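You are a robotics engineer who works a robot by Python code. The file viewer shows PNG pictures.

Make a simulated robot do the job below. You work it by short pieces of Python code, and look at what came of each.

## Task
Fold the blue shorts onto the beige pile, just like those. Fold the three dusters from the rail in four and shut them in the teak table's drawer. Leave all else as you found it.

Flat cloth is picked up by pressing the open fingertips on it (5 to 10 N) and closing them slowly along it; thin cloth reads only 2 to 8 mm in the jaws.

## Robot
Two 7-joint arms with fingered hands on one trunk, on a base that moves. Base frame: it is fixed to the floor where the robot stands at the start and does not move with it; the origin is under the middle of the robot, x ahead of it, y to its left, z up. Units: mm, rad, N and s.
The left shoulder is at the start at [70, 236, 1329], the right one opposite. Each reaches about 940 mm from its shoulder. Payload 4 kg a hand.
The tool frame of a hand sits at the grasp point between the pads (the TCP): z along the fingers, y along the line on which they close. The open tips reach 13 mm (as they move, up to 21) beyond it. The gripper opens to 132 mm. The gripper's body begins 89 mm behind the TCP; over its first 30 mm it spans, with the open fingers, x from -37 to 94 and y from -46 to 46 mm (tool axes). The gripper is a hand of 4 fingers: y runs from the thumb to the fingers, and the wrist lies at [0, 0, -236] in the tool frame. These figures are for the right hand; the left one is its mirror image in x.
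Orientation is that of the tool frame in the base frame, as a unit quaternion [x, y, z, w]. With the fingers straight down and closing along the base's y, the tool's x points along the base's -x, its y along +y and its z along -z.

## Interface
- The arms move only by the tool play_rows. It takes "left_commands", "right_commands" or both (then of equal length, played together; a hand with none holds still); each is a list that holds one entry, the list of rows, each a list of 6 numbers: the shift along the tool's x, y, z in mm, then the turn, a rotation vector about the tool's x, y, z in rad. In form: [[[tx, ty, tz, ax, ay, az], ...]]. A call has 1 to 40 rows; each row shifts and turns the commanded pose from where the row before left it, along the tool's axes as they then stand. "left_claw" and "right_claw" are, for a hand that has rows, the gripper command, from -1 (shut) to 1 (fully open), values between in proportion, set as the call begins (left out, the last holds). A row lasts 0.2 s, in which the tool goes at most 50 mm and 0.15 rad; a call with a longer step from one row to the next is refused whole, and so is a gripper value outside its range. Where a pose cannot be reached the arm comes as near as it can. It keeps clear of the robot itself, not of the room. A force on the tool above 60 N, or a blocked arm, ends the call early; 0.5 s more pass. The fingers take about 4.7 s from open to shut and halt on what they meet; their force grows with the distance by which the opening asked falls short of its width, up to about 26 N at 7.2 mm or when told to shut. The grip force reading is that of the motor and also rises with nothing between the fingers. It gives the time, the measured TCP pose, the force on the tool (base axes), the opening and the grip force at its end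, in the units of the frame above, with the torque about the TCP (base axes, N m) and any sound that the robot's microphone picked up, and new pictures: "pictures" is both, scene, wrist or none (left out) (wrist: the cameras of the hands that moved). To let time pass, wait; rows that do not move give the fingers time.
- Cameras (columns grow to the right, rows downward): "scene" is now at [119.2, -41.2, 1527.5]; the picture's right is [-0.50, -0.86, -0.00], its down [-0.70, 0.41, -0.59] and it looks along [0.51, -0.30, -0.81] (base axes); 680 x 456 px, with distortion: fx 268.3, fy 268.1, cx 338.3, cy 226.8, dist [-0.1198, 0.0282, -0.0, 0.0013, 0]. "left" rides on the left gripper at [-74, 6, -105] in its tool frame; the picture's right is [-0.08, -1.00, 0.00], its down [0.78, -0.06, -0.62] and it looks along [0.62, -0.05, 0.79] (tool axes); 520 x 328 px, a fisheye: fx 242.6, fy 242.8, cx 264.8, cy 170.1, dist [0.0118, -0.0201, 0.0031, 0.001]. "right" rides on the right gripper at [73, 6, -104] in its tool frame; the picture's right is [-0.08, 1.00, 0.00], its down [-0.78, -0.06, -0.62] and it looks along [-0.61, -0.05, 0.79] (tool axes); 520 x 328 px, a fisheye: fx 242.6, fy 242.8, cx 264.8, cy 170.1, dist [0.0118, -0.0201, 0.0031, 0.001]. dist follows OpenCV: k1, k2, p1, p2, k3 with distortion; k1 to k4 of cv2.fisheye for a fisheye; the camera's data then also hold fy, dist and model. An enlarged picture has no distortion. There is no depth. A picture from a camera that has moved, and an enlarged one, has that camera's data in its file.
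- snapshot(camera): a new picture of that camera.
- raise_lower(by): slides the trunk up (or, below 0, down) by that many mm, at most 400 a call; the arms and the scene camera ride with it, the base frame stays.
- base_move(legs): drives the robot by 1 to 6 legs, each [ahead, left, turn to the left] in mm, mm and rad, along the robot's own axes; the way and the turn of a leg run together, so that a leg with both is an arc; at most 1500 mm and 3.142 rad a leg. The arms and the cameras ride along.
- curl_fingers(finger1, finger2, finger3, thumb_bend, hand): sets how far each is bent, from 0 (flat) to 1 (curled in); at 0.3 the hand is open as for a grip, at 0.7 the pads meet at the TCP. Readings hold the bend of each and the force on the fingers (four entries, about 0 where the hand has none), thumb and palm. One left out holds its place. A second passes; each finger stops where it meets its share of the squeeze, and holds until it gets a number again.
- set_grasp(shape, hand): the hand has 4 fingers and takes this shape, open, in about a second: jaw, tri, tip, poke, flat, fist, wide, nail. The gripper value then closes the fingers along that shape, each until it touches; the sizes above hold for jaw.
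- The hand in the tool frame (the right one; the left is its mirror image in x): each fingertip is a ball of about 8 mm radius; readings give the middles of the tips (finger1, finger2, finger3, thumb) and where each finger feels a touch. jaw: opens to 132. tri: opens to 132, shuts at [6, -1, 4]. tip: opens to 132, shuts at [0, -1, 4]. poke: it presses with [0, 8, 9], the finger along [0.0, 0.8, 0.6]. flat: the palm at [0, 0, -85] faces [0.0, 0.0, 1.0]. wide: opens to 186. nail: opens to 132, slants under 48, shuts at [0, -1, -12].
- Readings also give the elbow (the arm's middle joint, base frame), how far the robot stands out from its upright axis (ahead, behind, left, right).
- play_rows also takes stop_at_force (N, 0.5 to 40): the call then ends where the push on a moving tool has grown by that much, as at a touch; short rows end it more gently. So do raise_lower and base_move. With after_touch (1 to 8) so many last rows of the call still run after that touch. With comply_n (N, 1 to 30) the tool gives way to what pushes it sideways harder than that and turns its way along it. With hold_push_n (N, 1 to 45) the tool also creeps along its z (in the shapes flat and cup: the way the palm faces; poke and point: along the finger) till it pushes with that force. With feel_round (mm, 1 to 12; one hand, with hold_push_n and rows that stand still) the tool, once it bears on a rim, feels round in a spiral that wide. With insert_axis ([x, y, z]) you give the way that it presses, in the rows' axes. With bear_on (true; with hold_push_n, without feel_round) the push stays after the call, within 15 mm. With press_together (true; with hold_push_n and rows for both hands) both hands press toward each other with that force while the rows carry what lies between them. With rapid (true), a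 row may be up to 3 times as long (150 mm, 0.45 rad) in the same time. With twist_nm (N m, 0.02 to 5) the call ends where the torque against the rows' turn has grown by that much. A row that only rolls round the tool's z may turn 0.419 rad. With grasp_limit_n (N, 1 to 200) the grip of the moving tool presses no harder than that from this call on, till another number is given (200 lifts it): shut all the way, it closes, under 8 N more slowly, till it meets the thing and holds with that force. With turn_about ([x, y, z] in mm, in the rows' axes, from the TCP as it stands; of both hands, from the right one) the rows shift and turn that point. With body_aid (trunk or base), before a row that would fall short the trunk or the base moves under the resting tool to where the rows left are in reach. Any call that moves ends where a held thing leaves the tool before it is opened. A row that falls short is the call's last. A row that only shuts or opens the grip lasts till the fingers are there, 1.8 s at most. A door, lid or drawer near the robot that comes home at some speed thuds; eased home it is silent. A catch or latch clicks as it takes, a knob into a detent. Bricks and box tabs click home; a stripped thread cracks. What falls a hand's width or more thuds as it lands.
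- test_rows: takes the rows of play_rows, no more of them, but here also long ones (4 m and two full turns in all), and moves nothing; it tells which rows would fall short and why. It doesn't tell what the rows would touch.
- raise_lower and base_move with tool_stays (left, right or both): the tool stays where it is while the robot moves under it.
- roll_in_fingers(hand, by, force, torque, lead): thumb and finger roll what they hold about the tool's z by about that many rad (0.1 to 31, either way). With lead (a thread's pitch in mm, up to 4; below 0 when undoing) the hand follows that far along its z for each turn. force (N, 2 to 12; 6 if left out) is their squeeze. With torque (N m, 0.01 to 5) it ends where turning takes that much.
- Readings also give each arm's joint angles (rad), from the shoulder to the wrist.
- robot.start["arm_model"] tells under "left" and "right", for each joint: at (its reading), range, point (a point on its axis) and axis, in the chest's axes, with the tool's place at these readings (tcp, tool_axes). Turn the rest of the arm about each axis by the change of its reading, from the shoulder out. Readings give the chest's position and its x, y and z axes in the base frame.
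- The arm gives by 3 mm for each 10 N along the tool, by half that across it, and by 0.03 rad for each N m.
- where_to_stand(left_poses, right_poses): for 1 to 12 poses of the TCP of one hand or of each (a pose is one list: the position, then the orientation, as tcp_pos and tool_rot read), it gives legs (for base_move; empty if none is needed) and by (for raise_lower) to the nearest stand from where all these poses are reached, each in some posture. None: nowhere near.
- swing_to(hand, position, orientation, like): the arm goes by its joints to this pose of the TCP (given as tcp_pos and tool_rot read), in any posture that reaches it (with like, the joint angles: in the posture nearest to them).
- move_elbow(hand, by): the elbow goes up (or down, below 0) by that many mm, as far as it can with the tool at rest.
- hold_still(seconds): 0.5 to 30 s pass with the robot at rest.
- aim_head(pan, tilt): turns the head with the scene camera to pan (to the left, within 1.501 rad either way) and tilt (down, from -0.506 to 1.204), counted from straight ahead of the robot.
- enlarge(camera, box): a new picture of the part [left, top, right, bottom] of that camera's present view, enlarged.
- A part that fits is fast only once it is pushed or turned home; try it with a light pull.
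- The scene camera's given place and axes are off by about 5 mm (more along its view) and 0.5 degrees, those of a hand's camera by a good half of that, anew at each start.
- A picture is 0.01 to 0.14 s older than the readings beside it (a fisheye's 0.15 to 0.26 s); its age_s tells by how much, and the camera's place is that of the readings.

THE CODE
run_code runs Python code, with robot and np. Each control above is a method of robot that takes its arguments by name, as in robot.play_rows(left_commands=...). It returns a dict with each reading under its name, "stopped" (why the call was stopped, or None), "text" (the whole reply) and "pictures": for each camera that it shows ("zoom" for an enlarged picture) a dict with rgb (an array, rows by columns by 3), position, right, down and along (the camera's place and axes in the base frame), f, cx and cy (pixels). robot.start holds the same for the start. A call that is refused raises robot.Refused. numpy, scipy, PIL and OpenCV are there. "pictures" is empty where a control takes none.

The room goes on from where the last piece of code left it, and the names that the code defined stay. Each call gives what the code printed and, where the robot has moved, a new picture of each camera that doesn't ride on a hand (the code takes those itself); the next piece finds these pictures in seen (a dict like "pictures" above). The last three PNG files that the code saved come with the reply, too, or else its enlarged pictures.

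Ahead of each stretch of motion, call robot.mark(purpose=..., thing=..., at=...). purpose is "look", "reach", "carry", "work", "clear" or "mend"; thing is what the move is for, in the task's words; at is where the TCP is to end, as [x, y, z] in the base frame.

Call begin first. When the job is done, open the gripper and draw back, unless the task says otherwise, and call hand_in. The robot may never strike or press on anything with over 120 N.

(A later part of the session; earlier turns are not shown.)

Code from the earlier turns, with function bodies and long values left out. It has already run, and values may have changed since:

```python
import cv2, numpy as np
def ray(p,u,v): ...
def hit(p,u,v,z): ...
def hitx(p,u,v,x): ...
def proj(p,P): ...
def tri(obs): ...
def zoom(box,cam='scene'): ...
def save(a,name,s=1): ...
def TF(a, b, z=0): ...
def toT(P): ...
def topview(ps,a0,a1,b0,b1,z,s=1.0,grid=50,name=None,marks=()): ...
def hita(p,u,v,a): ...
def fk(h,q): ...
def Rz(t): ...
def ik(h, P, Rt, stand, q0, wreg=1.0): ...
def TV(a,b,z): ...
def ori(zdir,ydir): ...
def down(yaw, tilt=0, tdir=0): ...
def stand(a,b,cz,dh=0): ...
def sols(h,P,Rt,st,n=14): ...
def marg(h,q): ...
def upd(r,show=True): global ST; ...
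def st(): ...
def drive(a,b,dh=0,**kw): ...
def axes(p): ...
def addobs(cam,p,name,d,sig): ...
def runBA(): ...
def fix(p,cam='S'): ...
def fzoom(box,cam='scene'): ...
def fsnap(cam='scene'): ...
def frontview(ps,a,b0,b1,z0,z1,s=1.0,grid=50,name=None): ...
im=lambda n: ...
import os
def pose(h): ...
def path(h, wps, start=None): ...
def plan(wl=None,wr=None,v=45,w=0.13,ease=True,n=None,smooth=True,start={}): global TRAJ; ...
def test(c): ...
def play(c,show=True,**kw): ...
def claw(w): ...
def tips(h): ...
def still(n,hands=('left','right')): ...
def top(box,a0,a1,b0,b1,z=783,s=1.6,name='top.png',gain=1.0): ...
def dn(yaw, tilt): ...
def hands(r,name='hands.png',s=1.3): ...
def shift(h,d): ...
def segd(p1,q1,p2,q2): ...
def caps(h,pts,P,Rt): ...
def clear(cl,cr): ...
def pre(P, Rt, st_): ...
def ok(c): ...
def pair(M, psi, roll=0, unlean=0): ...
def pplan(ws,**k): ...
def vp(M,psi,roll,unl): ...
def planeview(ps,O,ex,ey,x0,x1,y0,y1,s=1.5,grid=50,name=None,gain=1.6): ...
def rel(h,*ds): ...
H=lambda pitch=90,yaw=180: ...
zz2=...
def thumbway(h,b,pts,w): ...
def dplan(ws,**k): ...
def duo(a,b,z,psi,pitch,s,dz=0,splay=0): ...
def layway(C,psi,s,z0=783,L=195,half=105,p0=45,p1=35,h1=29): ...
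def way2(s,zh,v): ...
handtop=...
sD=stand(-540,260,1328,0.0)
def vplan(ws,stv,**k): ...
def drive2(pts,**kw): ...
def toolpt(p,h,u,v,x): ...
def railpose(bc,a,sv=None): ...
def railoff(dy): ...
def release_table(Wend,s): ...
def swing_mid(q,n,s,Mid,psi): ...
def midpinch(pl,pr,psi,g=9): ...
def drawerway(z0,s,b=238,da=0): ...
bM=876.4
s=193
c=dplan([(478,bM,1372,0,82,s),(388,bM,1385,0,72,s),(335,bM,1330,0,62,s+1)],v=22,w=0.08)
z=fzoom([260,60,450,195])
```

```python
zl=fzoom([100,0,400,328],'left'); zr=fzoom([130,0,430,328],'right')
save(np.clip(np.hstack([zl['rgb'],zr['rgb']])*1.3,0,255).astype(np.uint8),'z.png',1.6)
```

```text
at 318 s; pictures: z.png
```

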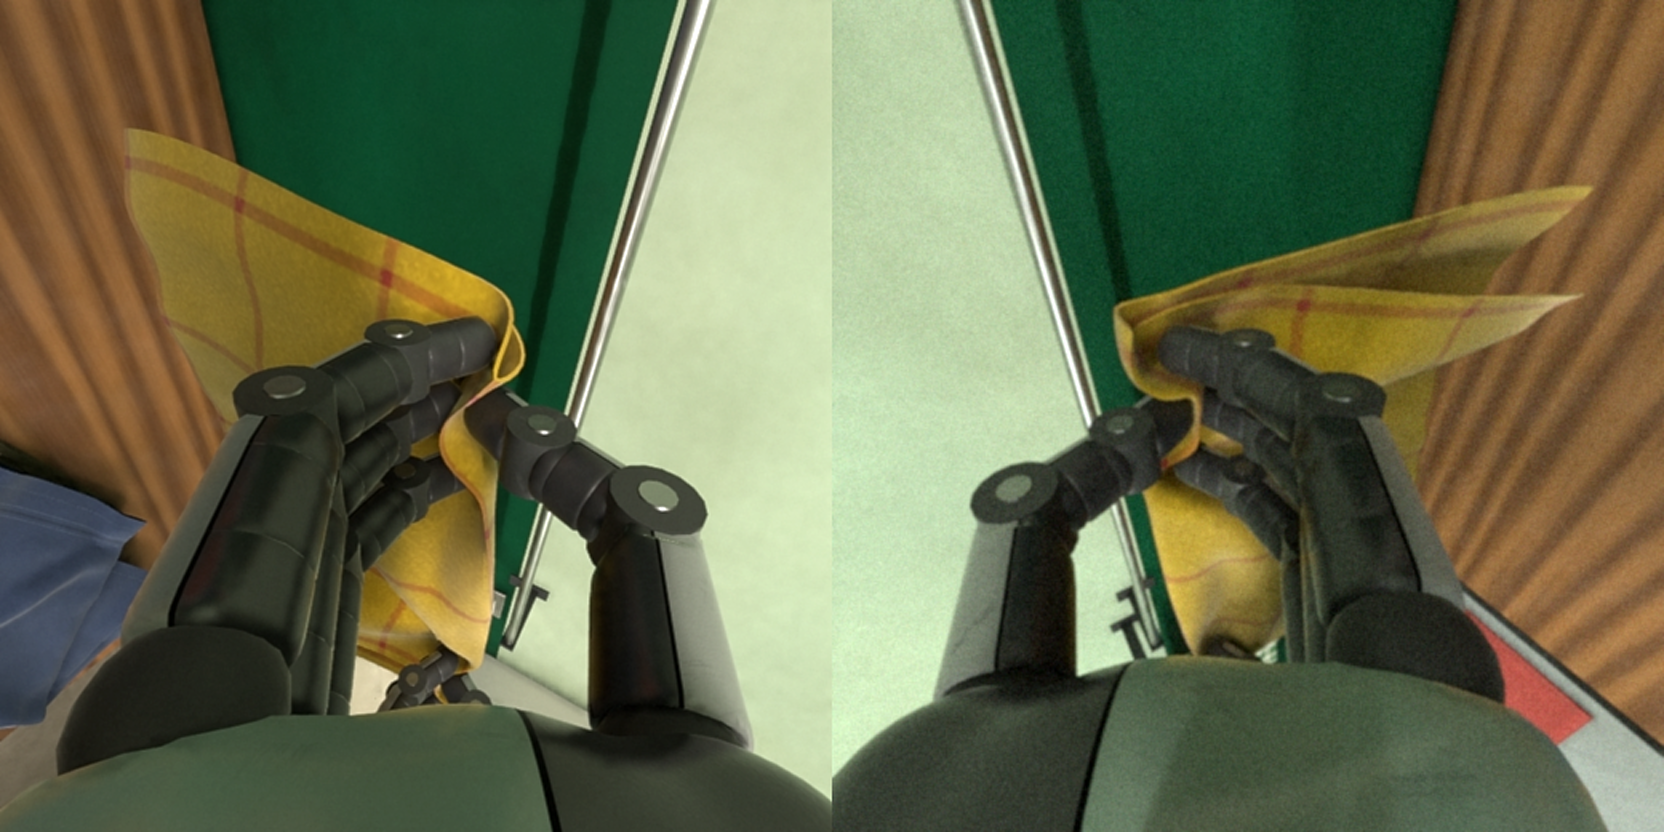

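```python
s=194
W=layway((226,630),40,s,L=199,half=104)
print(np.round(W,0))
robot.mark(purpose='work',thing='yellow duster',at=[float(x) for x in duo(*W[-1])[0][0]])
c=dplan([(325,630,1160,22,52,s)]+W[:1],v=32,w=0.1)
if ok(c):
    r=play(c)
    z=fzoom([200,130,420,330]); save(np.clip(z['rgb']*1.3,0,255).astype(np.uint8),'z2.png',1.3)
```

```text
[[ 317.  706. 1007.   40.   48.  194.]
 [ 302.  694.  982.   40.   45.  194.]
 [ 277.  672.  957.   40.   43.  194.]
 [ 218.  624.  883.   40.   39.  194.]
 [ 182.  593.  838.   40.   35.  194.]
 [ 156.  571.  812.   40.   35.  194.]]
14 rows: every row is in reach
t=321.9 stopped=None base=[371.0, -34.8, -0.145] T=[-305.   579.9] cz=1328
  left T [ 256.6  781.2 1007.2] F [1.2, 0.3, 0.9] w 0.0 g 12.3 q [2.02, -0.02, -2.48, 2.0, -1.3, -0.35, 1.09] elb [  89.2  782.6 1455.9]
  right T [ 380.5  633.6 1007.2] F [0.9, 0.6, 0.1] w 0.0 g 11.7 q [1.73, 0.31, -2.16, 1.6, -0.31, -0.33, -1.06] elb [ 100.7  257.8 1364.9]
at 322 s; pictures: scene, z2.png
```

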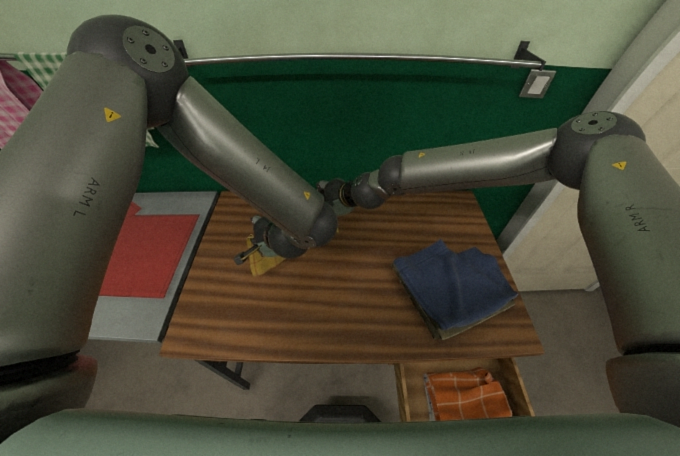

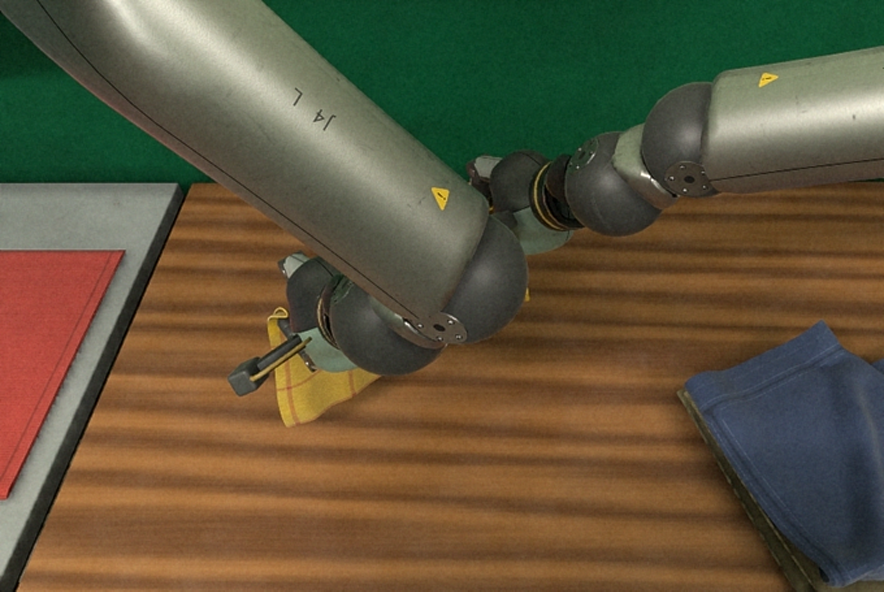

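```python
c=dplan(W[1:],v=18,w=0.08)
if ok(c):
    r=play(c,pictures='wrist'); hands(r)
    S,zz=top([230,200,420,350],30,410,410,810,783,1.6)
```

```text
19 rows: every row is in reach
t=327.1 stopped=None base=[371.0, -34.8, -0.145] T=[-305.   579.9] cz=1328
  left T [ 92.4 644.5 811.4] F [1.6, 0.1, 0.7] w 0.0 g 12.0 q [1.47, -0.35, -2.44, 1.76, -1.38, -0.42, 1.4] elb [  80.8  672.2 1273. ]
  right T [217.  494.5 813.4] F [0.7, 1.1, 0.2] w 0.0 g 12.2 q [1.35, 0.65, -2.18, 1.84, -0.24, -0.53, -1.44] elb [  43.3  148.6 1245.8]
at 327 s; pictures: scene, hands.png, top.png
```

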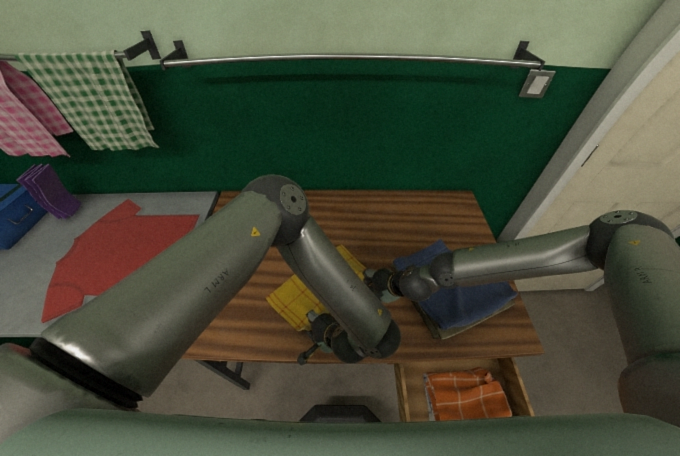

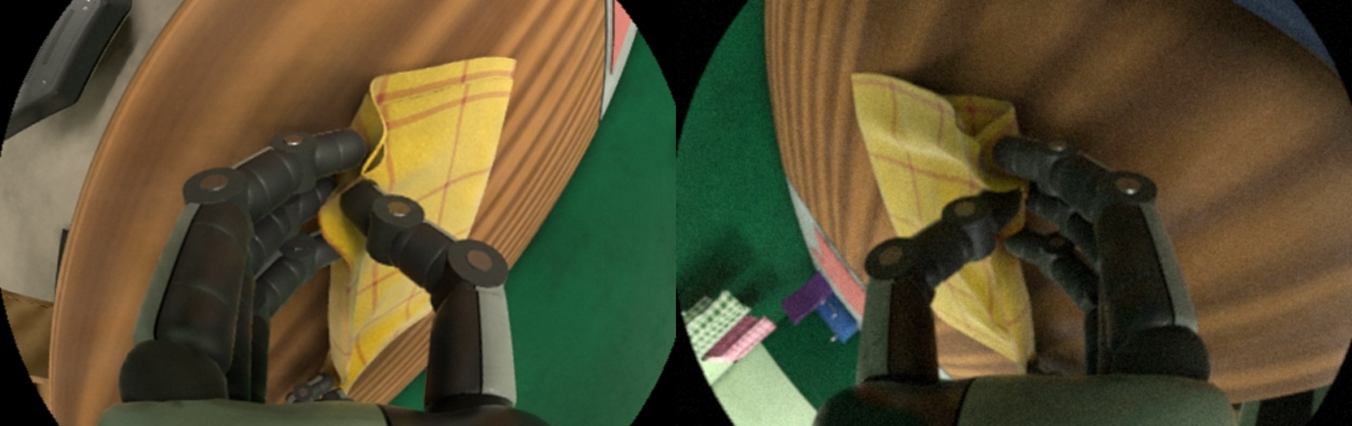

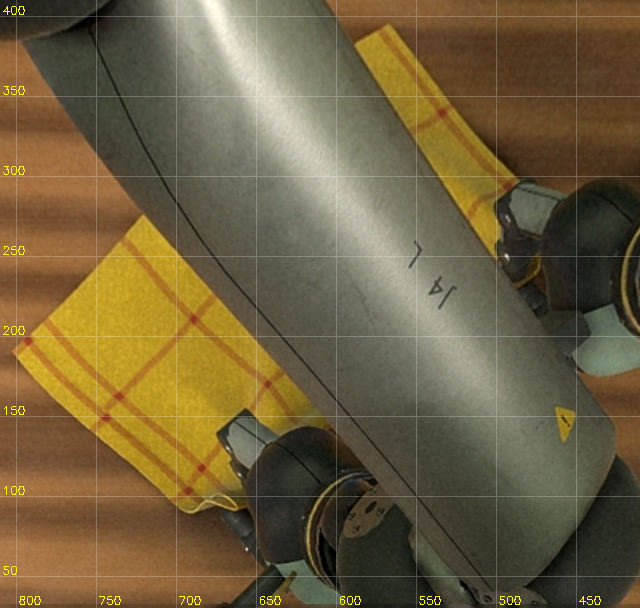

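```python
zl=fzoom([240,20,420,260],'left'); zr=fzoom([110,30,300,290],'right')
h_=min(zl['rgb'].shape[0],zr['rgb'].shape[0])
save(np.clip(np.hstack([zl['rgb'][:h_],zr['rgb'][:h_]])*1.3,0,255).astype(np.uint8),'z.png',1.6)
PL=fsnap('left'); PR=fsnap('right')
handtop(PL,PR,30,430,410,830,786,1.5)
```

```text
at 327 s; pictures: z.png, tv.png
```

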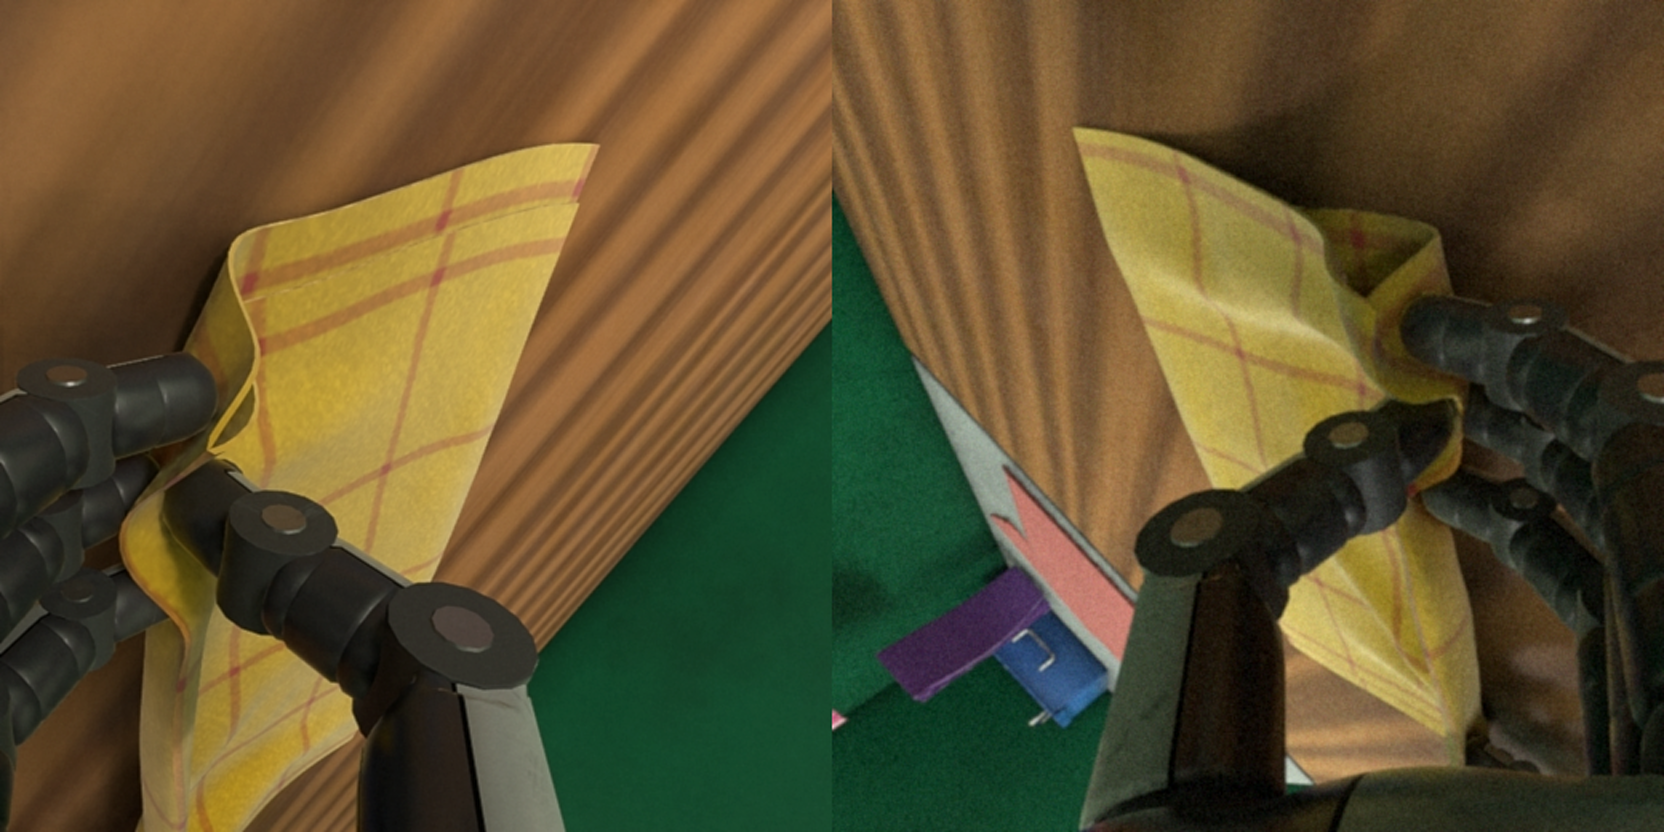

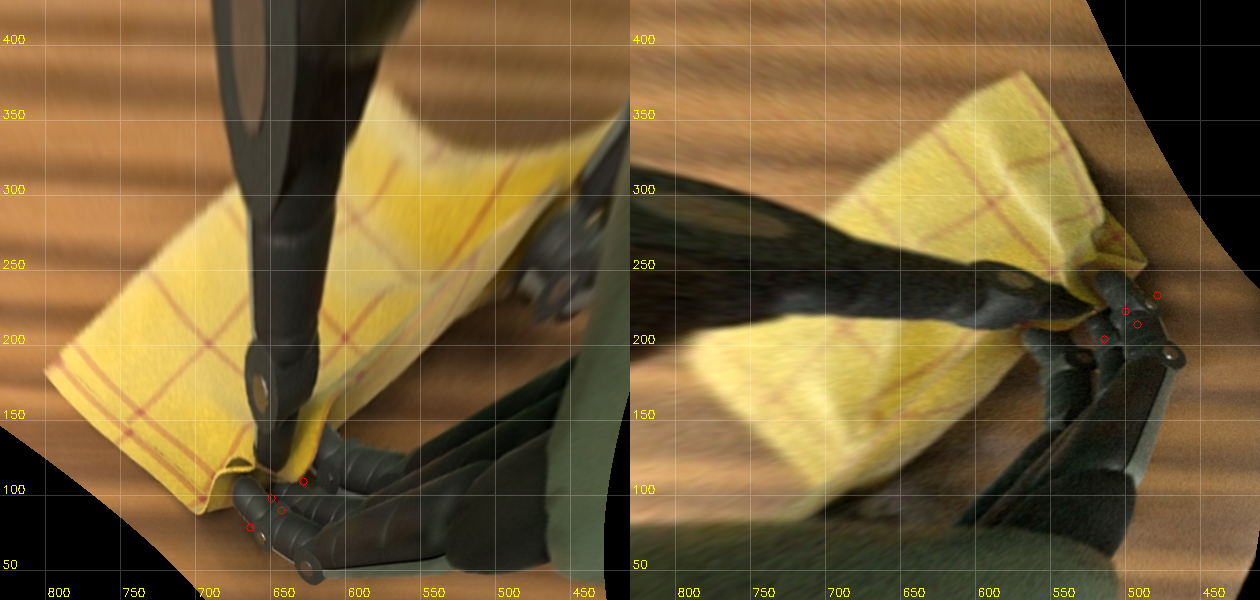

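```python
robot.mark(purpose='clear',thing='yellow duster',at=[float(x) for x in TF(62,620,852)])
q,n=release_table(W[-1],194)
robot.mark(purpose='reach',thing='yellow duster',at=[float(x) for x in TF(290,668,842)])
c=dplan(swing_mid(q,n,194,(230,617),40),v=26,w=0.11)
if ok(c):
    r=play(c,left_claw=claw(46),right_claw=claw(46),pictures='wrist')
    PL=fix(r['pictures']['left'],'L'); PR=fix(r['pictures']['right'],'R')
    hands(r)
    handtop(PL,PR,30,430,410,830,786,1.5)
    S,zz=top([230,200,420,350],30,430,410,830,783,1.6)
```

```text
20 rows: every row is in reach
t=334.2 stopped=None base=[371.0, -34.8, -0.145] T=[-305.   579.9] cz=1329
  left T [290.  666.5 841.7] F [0.7, 0.3, -0.1] w 45.3 g 0.0 q [1.56, 0.16, -2.21, 1.2, -0.96, 0.21, -1.32] elb [ 113.6  839.5 1308.1]
  right T [170.4 566.9 842.1] F [0.5, 0.1, 0.1] w 45.0 g 0.0 q [1.34, 0.18, -1.81, 1.5, -1.28, -0.21, 0.61] elb [  99.3  308.2 1243.1]
at 334 s; pictures: scene, hands.png, tv.png, top.png
```

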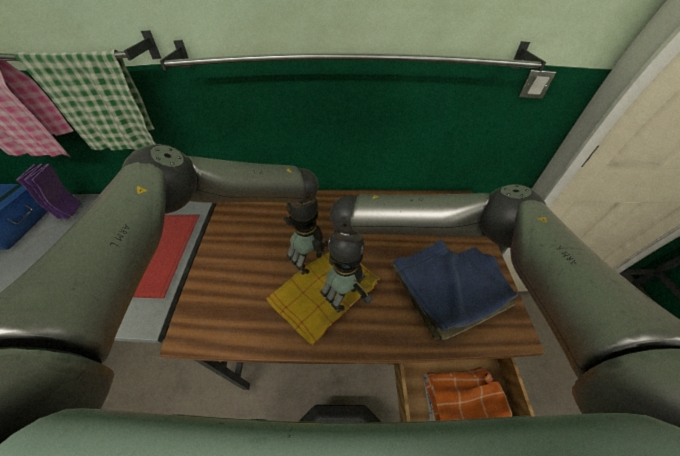

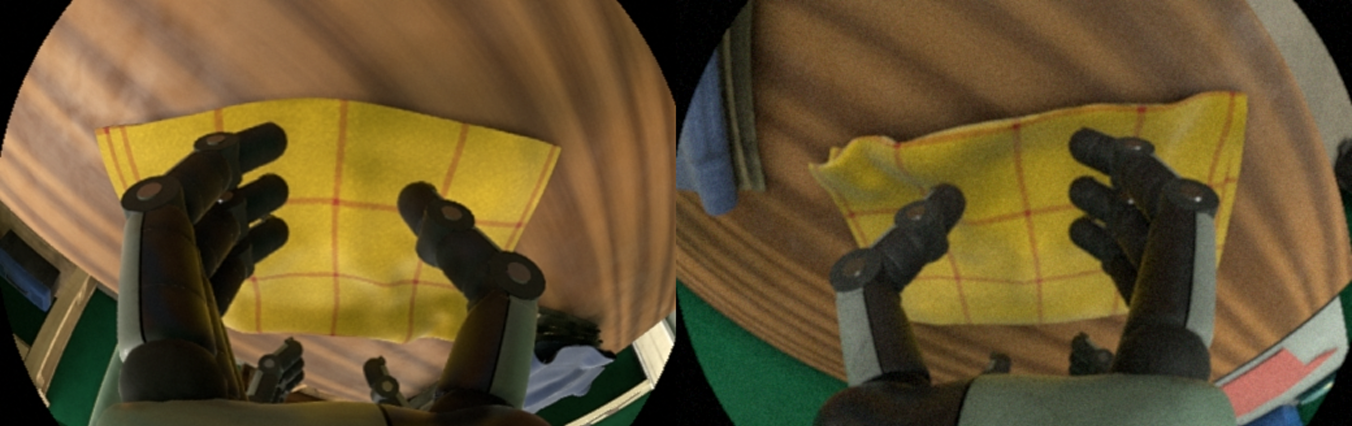

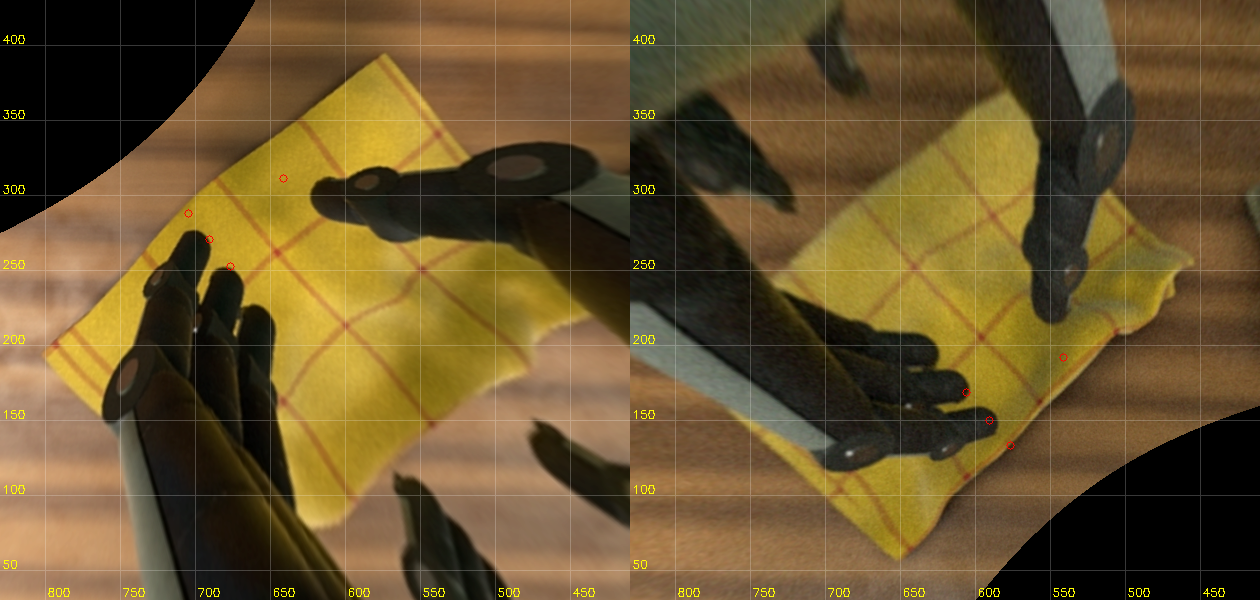

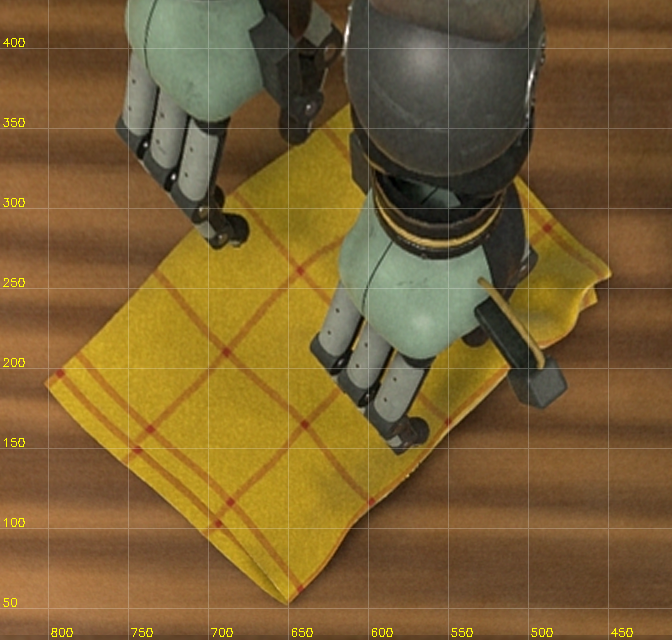

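```python
pl=(291.5,674); pr=(176.5,569.5)
robot.mark(purpose='reach',thing='yellow duster',at=[float(x) for x in TF(pl[0],pl[1],790)])
r=midpinch(pl,pr,-49.5)
```

```text
5 rows: every row is in reach
t=337.2 stopped=None base=[371.0, -34.8, -0.145] T=[-305.   579.9] cz=1329
  left T [291.1 674.3 797. ] F [0.3, 1.2, 9.5] w 45.9 g 0.2 q [1.44, 0.14, -2.19, 1.06, -0.95, 0.18, -1.4] elb [ 108.4  831.6 1267.9]
  right T [176.4 570.  795.6] F [-1.0, -0.9, 7.6] w 46.8 g 0.0 q [1.27, 0.14, -1.85, 1.37, -1.18, -0.23, 0.51] elb [  92.8  319.3 1218.1]
[[271.3 697.9 792.3]
 [312.3 650.  793.4]] [[155.7 593.  791.3]
 [197.7 544.2 792.7]]
t=342.9 stopped=None base=[371.0, -34.8, -0.145] T=[-305.   579.9] cz=1329
  left T [291.2 672.9 797.2] F [-0.3, -0.5, 8.3] w 0.0 g 8.9 q [1.44, 0.13, -2.18, 1.07, -0.95, 0.17, -1.4] elb [ 108.4  831.6 1267.9]
  right T [177.2 571.4 795.9] F [1.9, 1.6, 7.7] w 1.8 g 9.8 q [1.27, 0.14, -1.85, 1.36, -1.18, -0.23, 0.51] elb [  93.6  321.6 1217.9]
at 343 s; pictures: scene, h0.png
```

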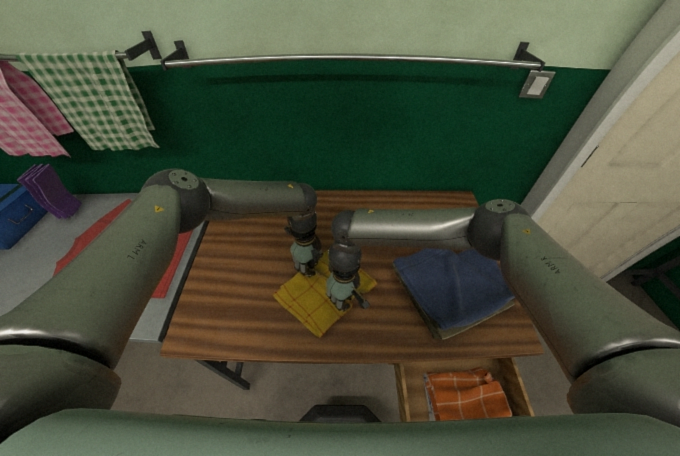

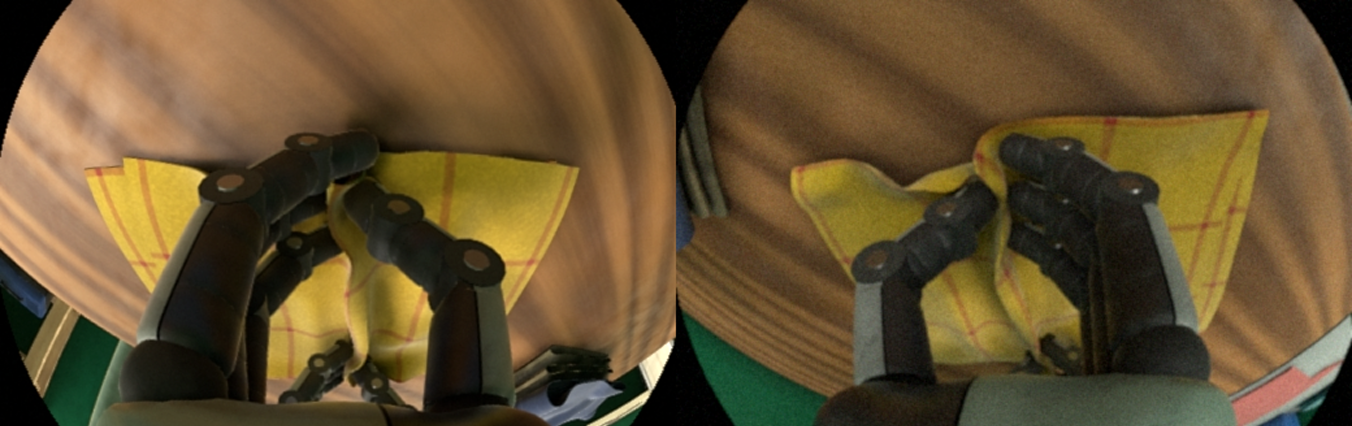

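```python
zl=fzoom([200,70,380,220],'left'); zr=fzoom([150,70,330,220],'right')
save(np.clip(np.hstack([zl['rgb'],zr['rgb']])*1.5,0,255).astype(np.uint8),'z.png',1.6)
PL=fsnap('left'); PR=fsnap('right')
handtop(PL,PR,30,430,410,830,786,1.5)
S,zz=top([230,200,420,350],30,430,410,830,783,1.6)
```

```text
at 343 s; pictures: z.png, tv.png, top.png
```

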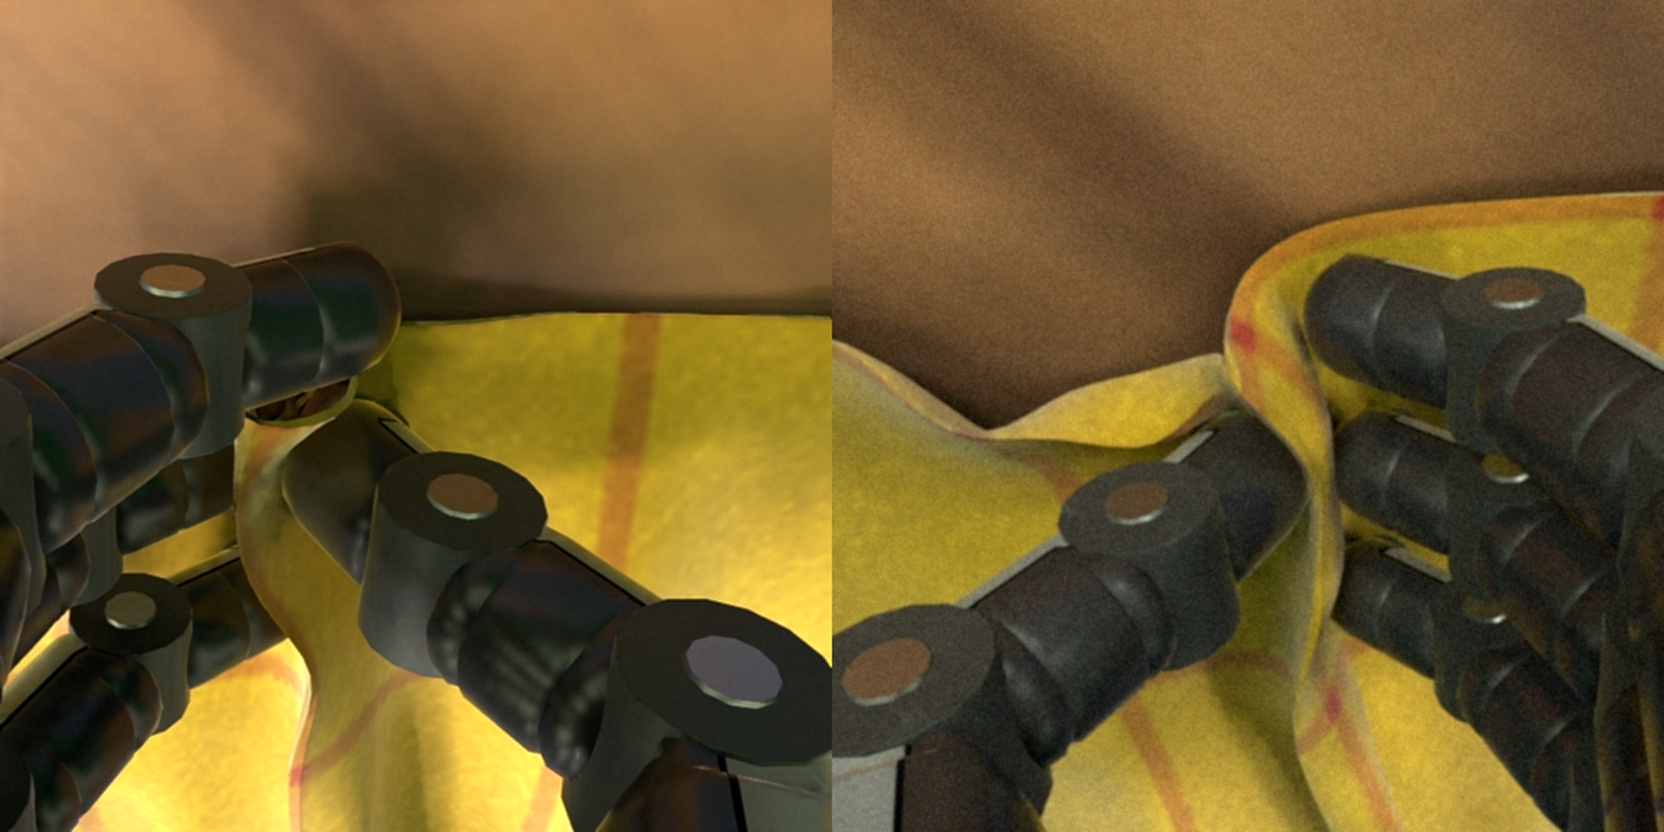

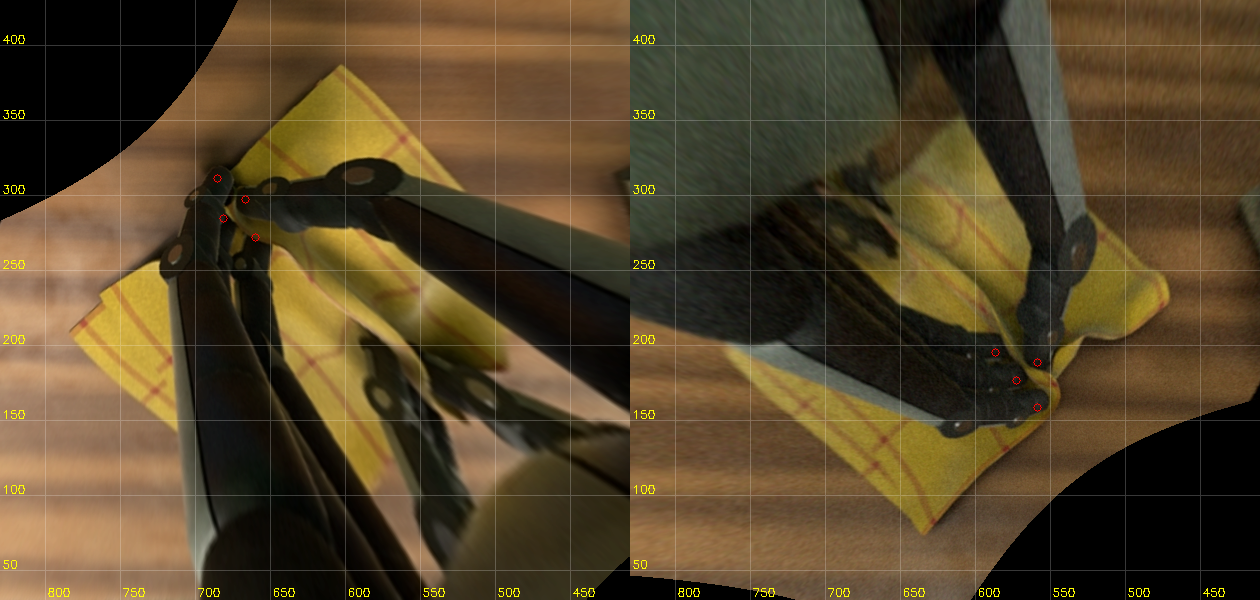

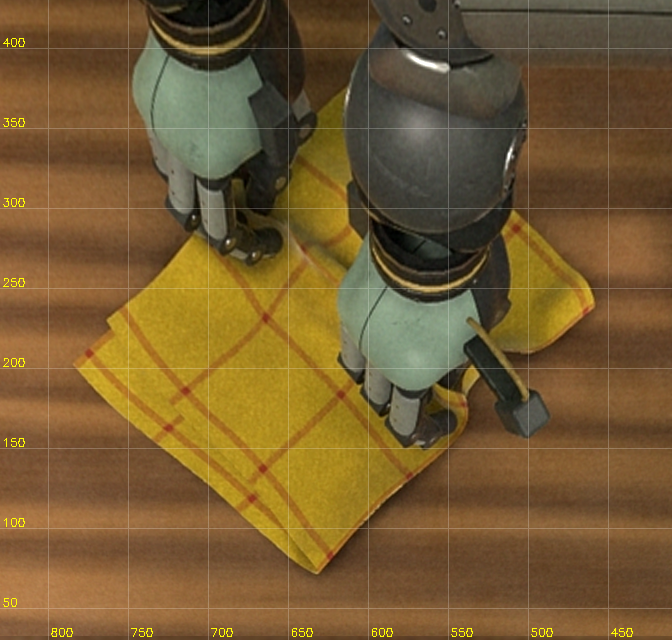

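```python
robot.mark(purpose='work',thing='yellow duster',at=[float(x) for x in pose('left')[0]+np.array([0,0,55])])
c=plan(rel('left',(0,0,55)),rel('right',(0,0,55)),v=12)
r=play(c,pictures='wrist'); hands(r)
zl=fzoom([120,70,440,300],'left'); zr=fzoom([90,70,410,300],'right')
save(np.clip(np.hstack([zl['rgb'],zr['rgb']])*1.5,0,255).astype(np.uint8),'z.png',1.6)
z=fzoom([250,220,400,350]); save(np.clip(z['rgb']*1.3,0,255).astype(np.uint8),'z2.png',1.3)
```

```text
t=344.8 stopped=None base=[371.0, -34.8, -0.145] T=[-305.   579.9] cz=1329
  left T [291.2 674.  848.9] F [-0.9, -1.1, -0.1] w 0.0 g 8.6 q [1.55, 0.19, -2.14, 1.21, -1.02, 0.17, -1.36] elb [ 111.7  851.2 1304.3]
  right T [177.1 570.4 847.1] F [2.4, 1.3, -0.4] w 0.9 g 9.1 q [1.37, 0.17, -1.83, 1.49, -1.26, -0.18, 0.61] elb [ 102.1  310.7 1252.1]
at 347 s; pictures: scene, hands.png, z.png, z2.png
```

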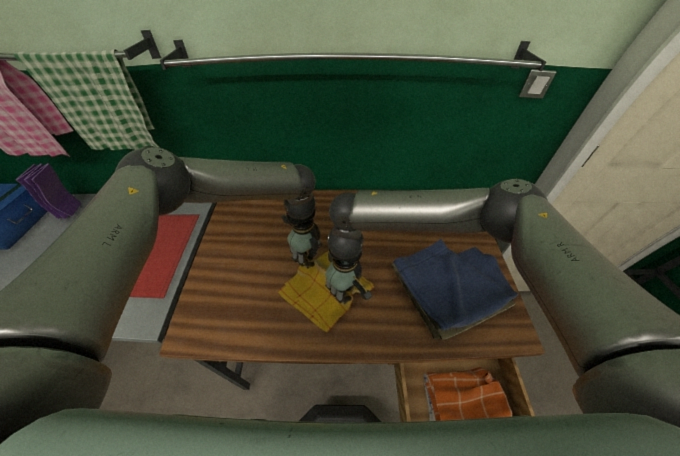

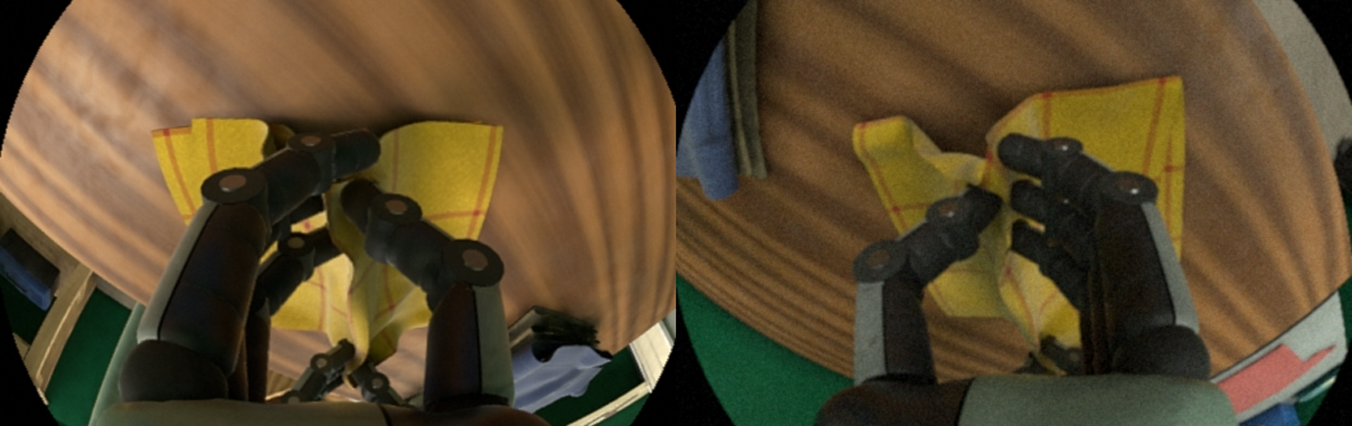

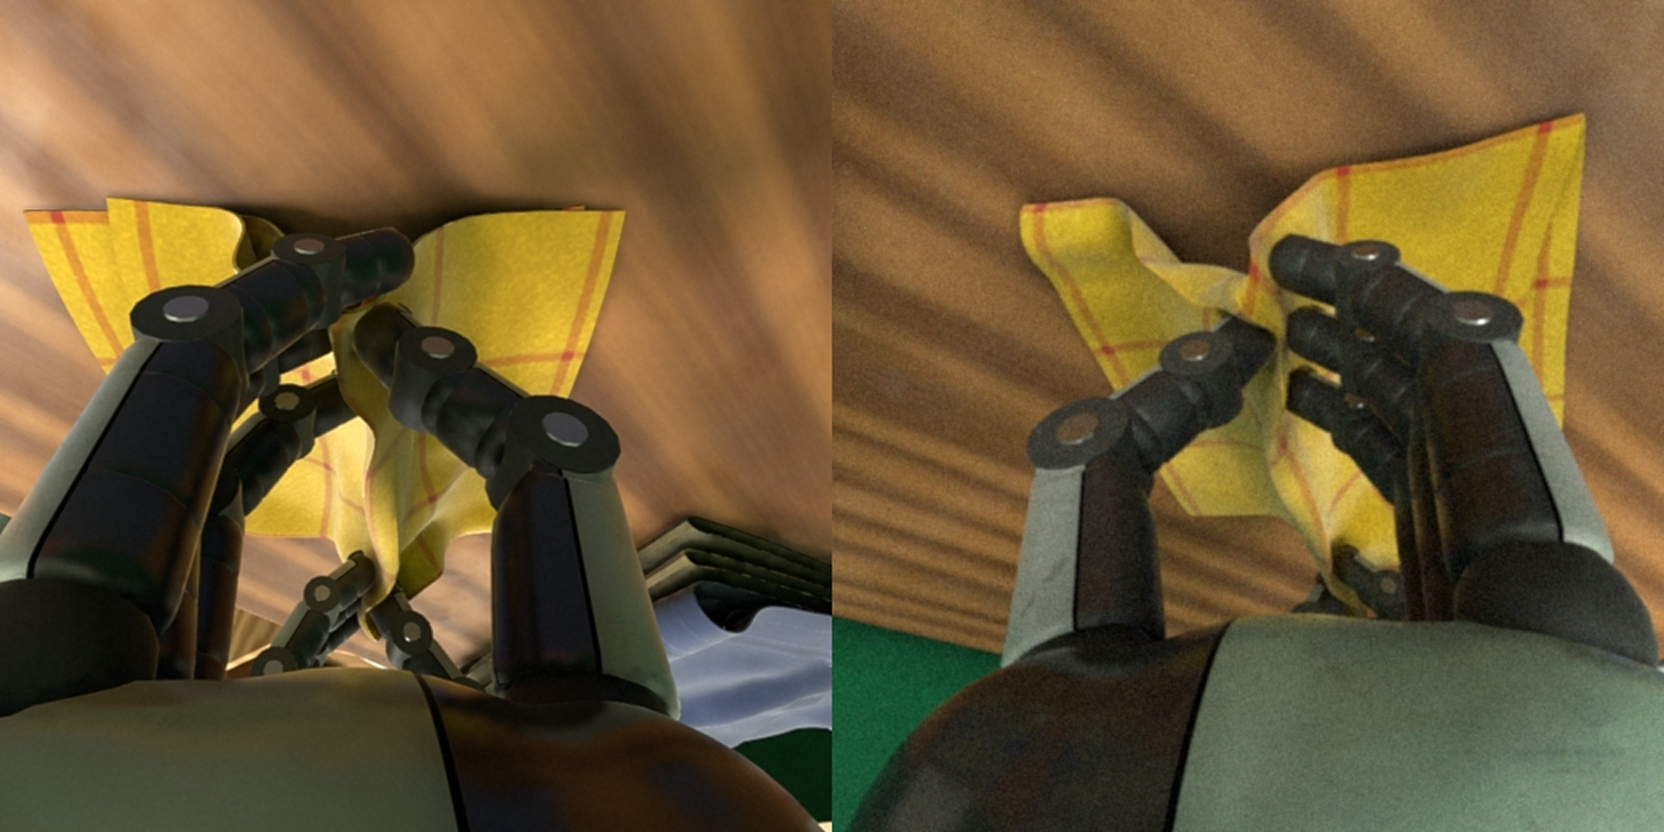

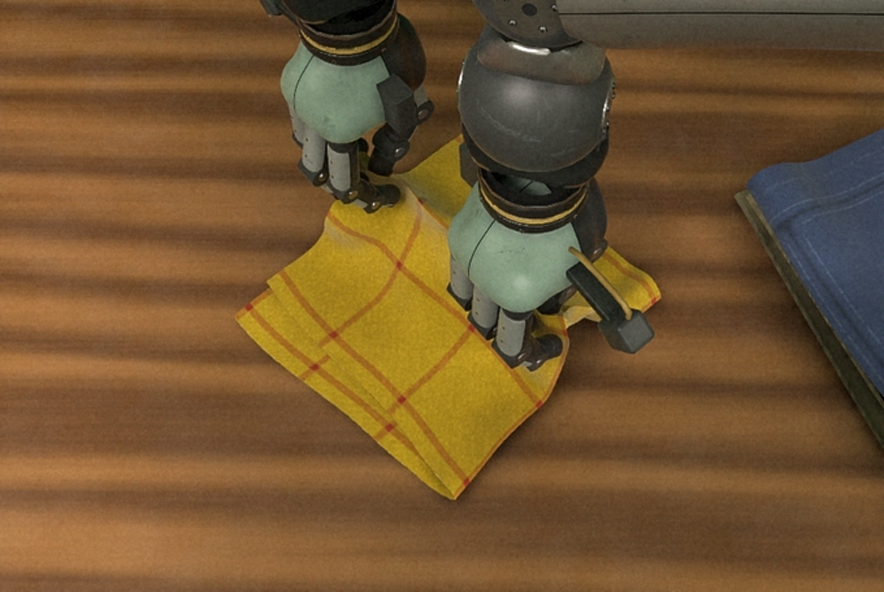

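```python
PL=fsnap('left'); PR=fsnap('right')
zl=fzoom([100,70,420,230],'left')
topview([PL,zl],150,420,540,830,786,2.6,name='a.png')
S=fsnap(); zz=fzoom([260,240,390,345]); topview([S,zz],60,330,540,830,783,2.6,name='b.png')
save(np.hstack([im('a.png'),im('b.png')]),'tv.png'); os.remove('a.png'); os.remove('b.png')
z2=fzoom([170,85,330,185],'left'); save(np.clip(z2['rgb']*2.0,0,255).astype(np.uint8),'z.png',2)
```

```text
at 348 s; pictures: tv.png, z.png
```

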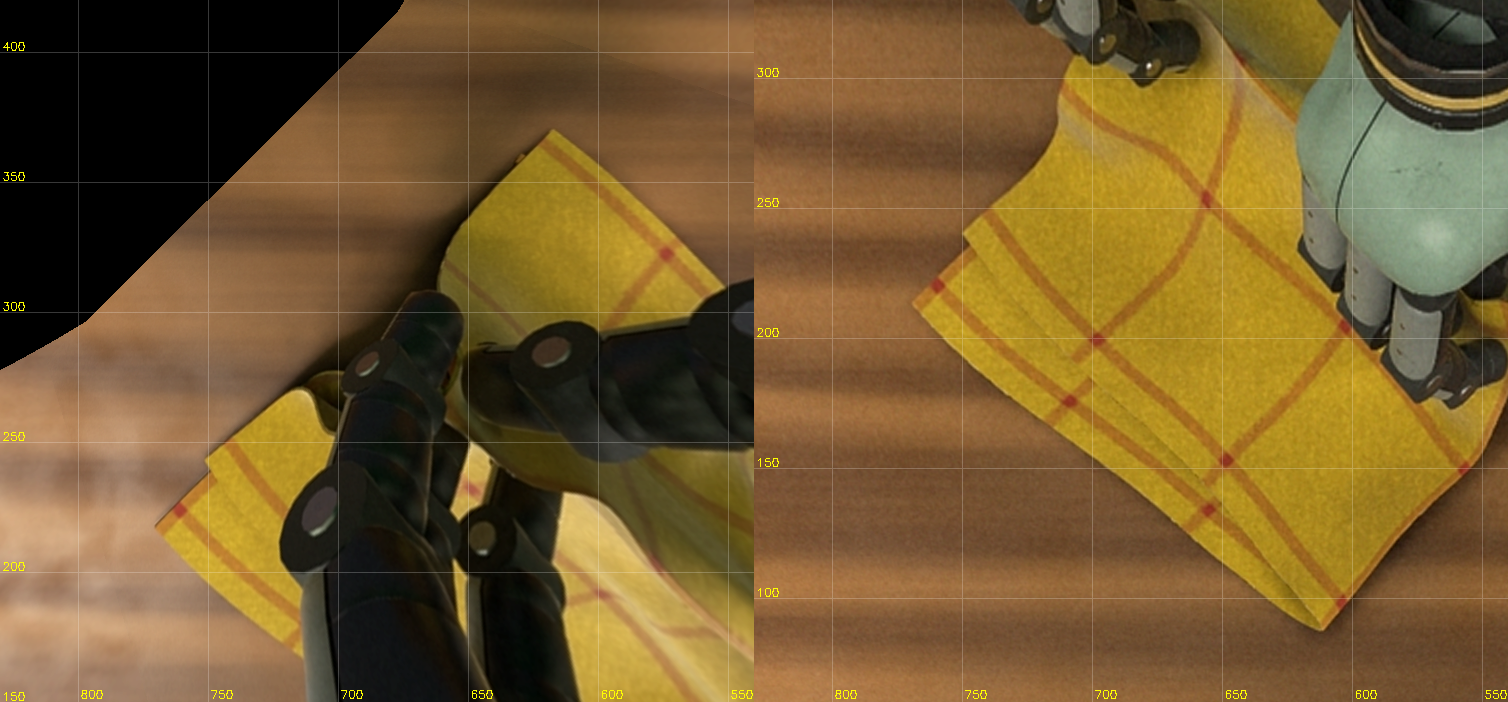

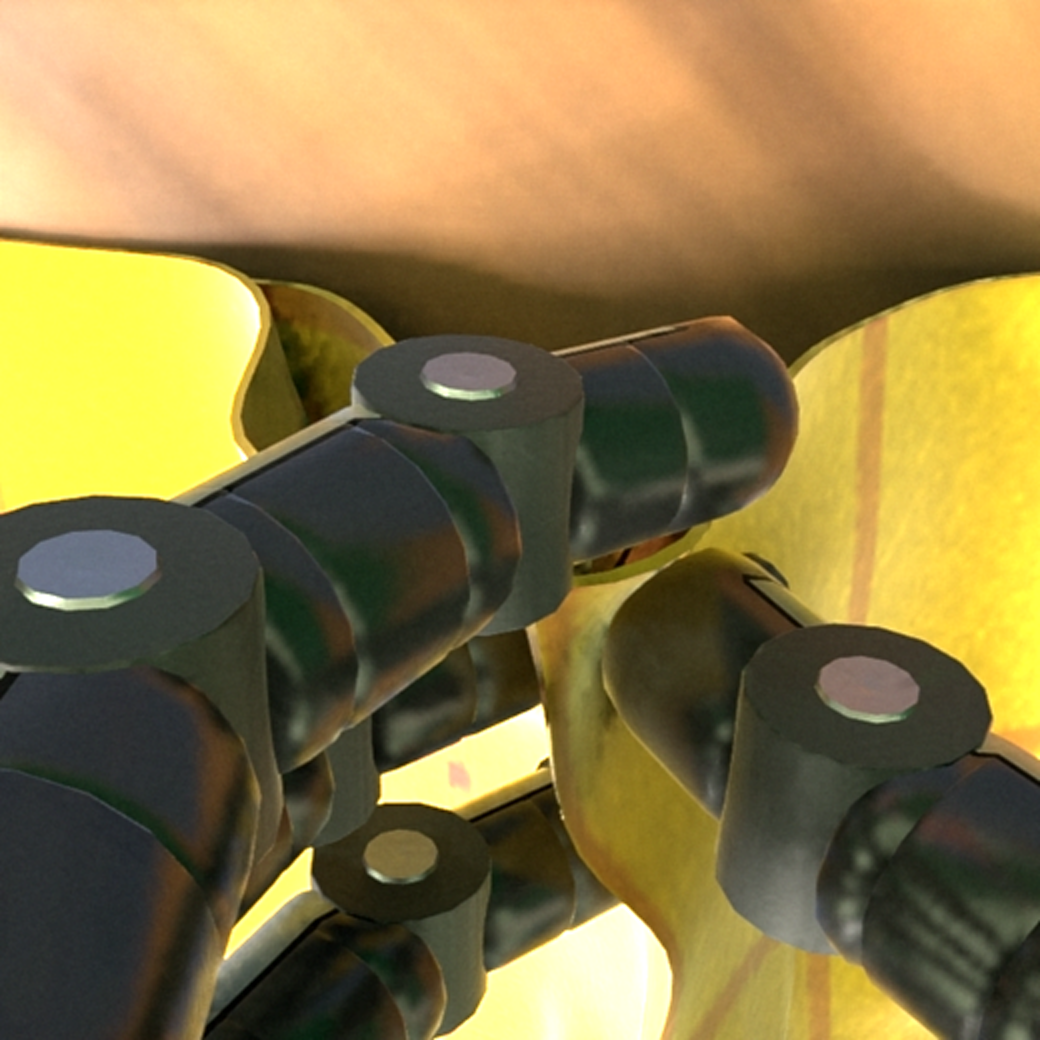

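```python
s=152
print(sD)
up=[duo(232,620,915,-46,0,s),duo(215,600,950,-25,5,s)]; l2,r2=vplan([(-45,234,965,0,12,s)],sD)
c=plan([x[0] for x in up]+l2,[x[1] for x in up]+r2,v=24,w=0.09)
print(toT(l2[0][0]),toT(r2[0][0]))
robot.mark(purpose='carry',thing='yellow duster',at=[float(x) for x in l2[0][0]])
if ok(c):
    r=play(c,pictures='wrist'); hands(r)
    zl=fzoom([120,40,440,300],'left'); zr=fzoom([90,40,410,300],'right')
    save(np.clip(np.hstack([zl['rgb'],zr['rgb']])*1.4,0,255).astype(np.uint8),'z.png',1.6)
    z=fzoom([250,190,430,350]); save(np.clip(z['rgb']*1.3,0,255).astype(np.uint8),'z2.png',1.3)
```

```text
(np.float64(93.1745128963901), np.float64(-318.27888231331), np.float64(-0.1418301962770589), 1328)
[190.1 628.3 965. ] [189.6 476.3 965. ]
15 rows: every row is in reach
t=351.1 stopped=None base=[371.0, -34.8, -0.145] T=[-305.   579.9] cz=1326
  left T [189.6 627.8 964.7] F [0.8, -1.2, 0.2] w 0.0 g 9.1 q [1.73, 0.32, -1.93, 1.93, -1.23, -0.18, 0.02] elb [ 103.   891.4 1370. ]
  right T [189.1 476.  965.5] F [1.0, 1.7, -0.3] w 0.6 g 9.3 q [1.8, 0.43, -2.02, 2.0, -1.15, -0.17, -0.04] elb [  84.5  220.2 1387.1]
at 351 s; pictures: scene, hands.png, z.png, z2.png
```

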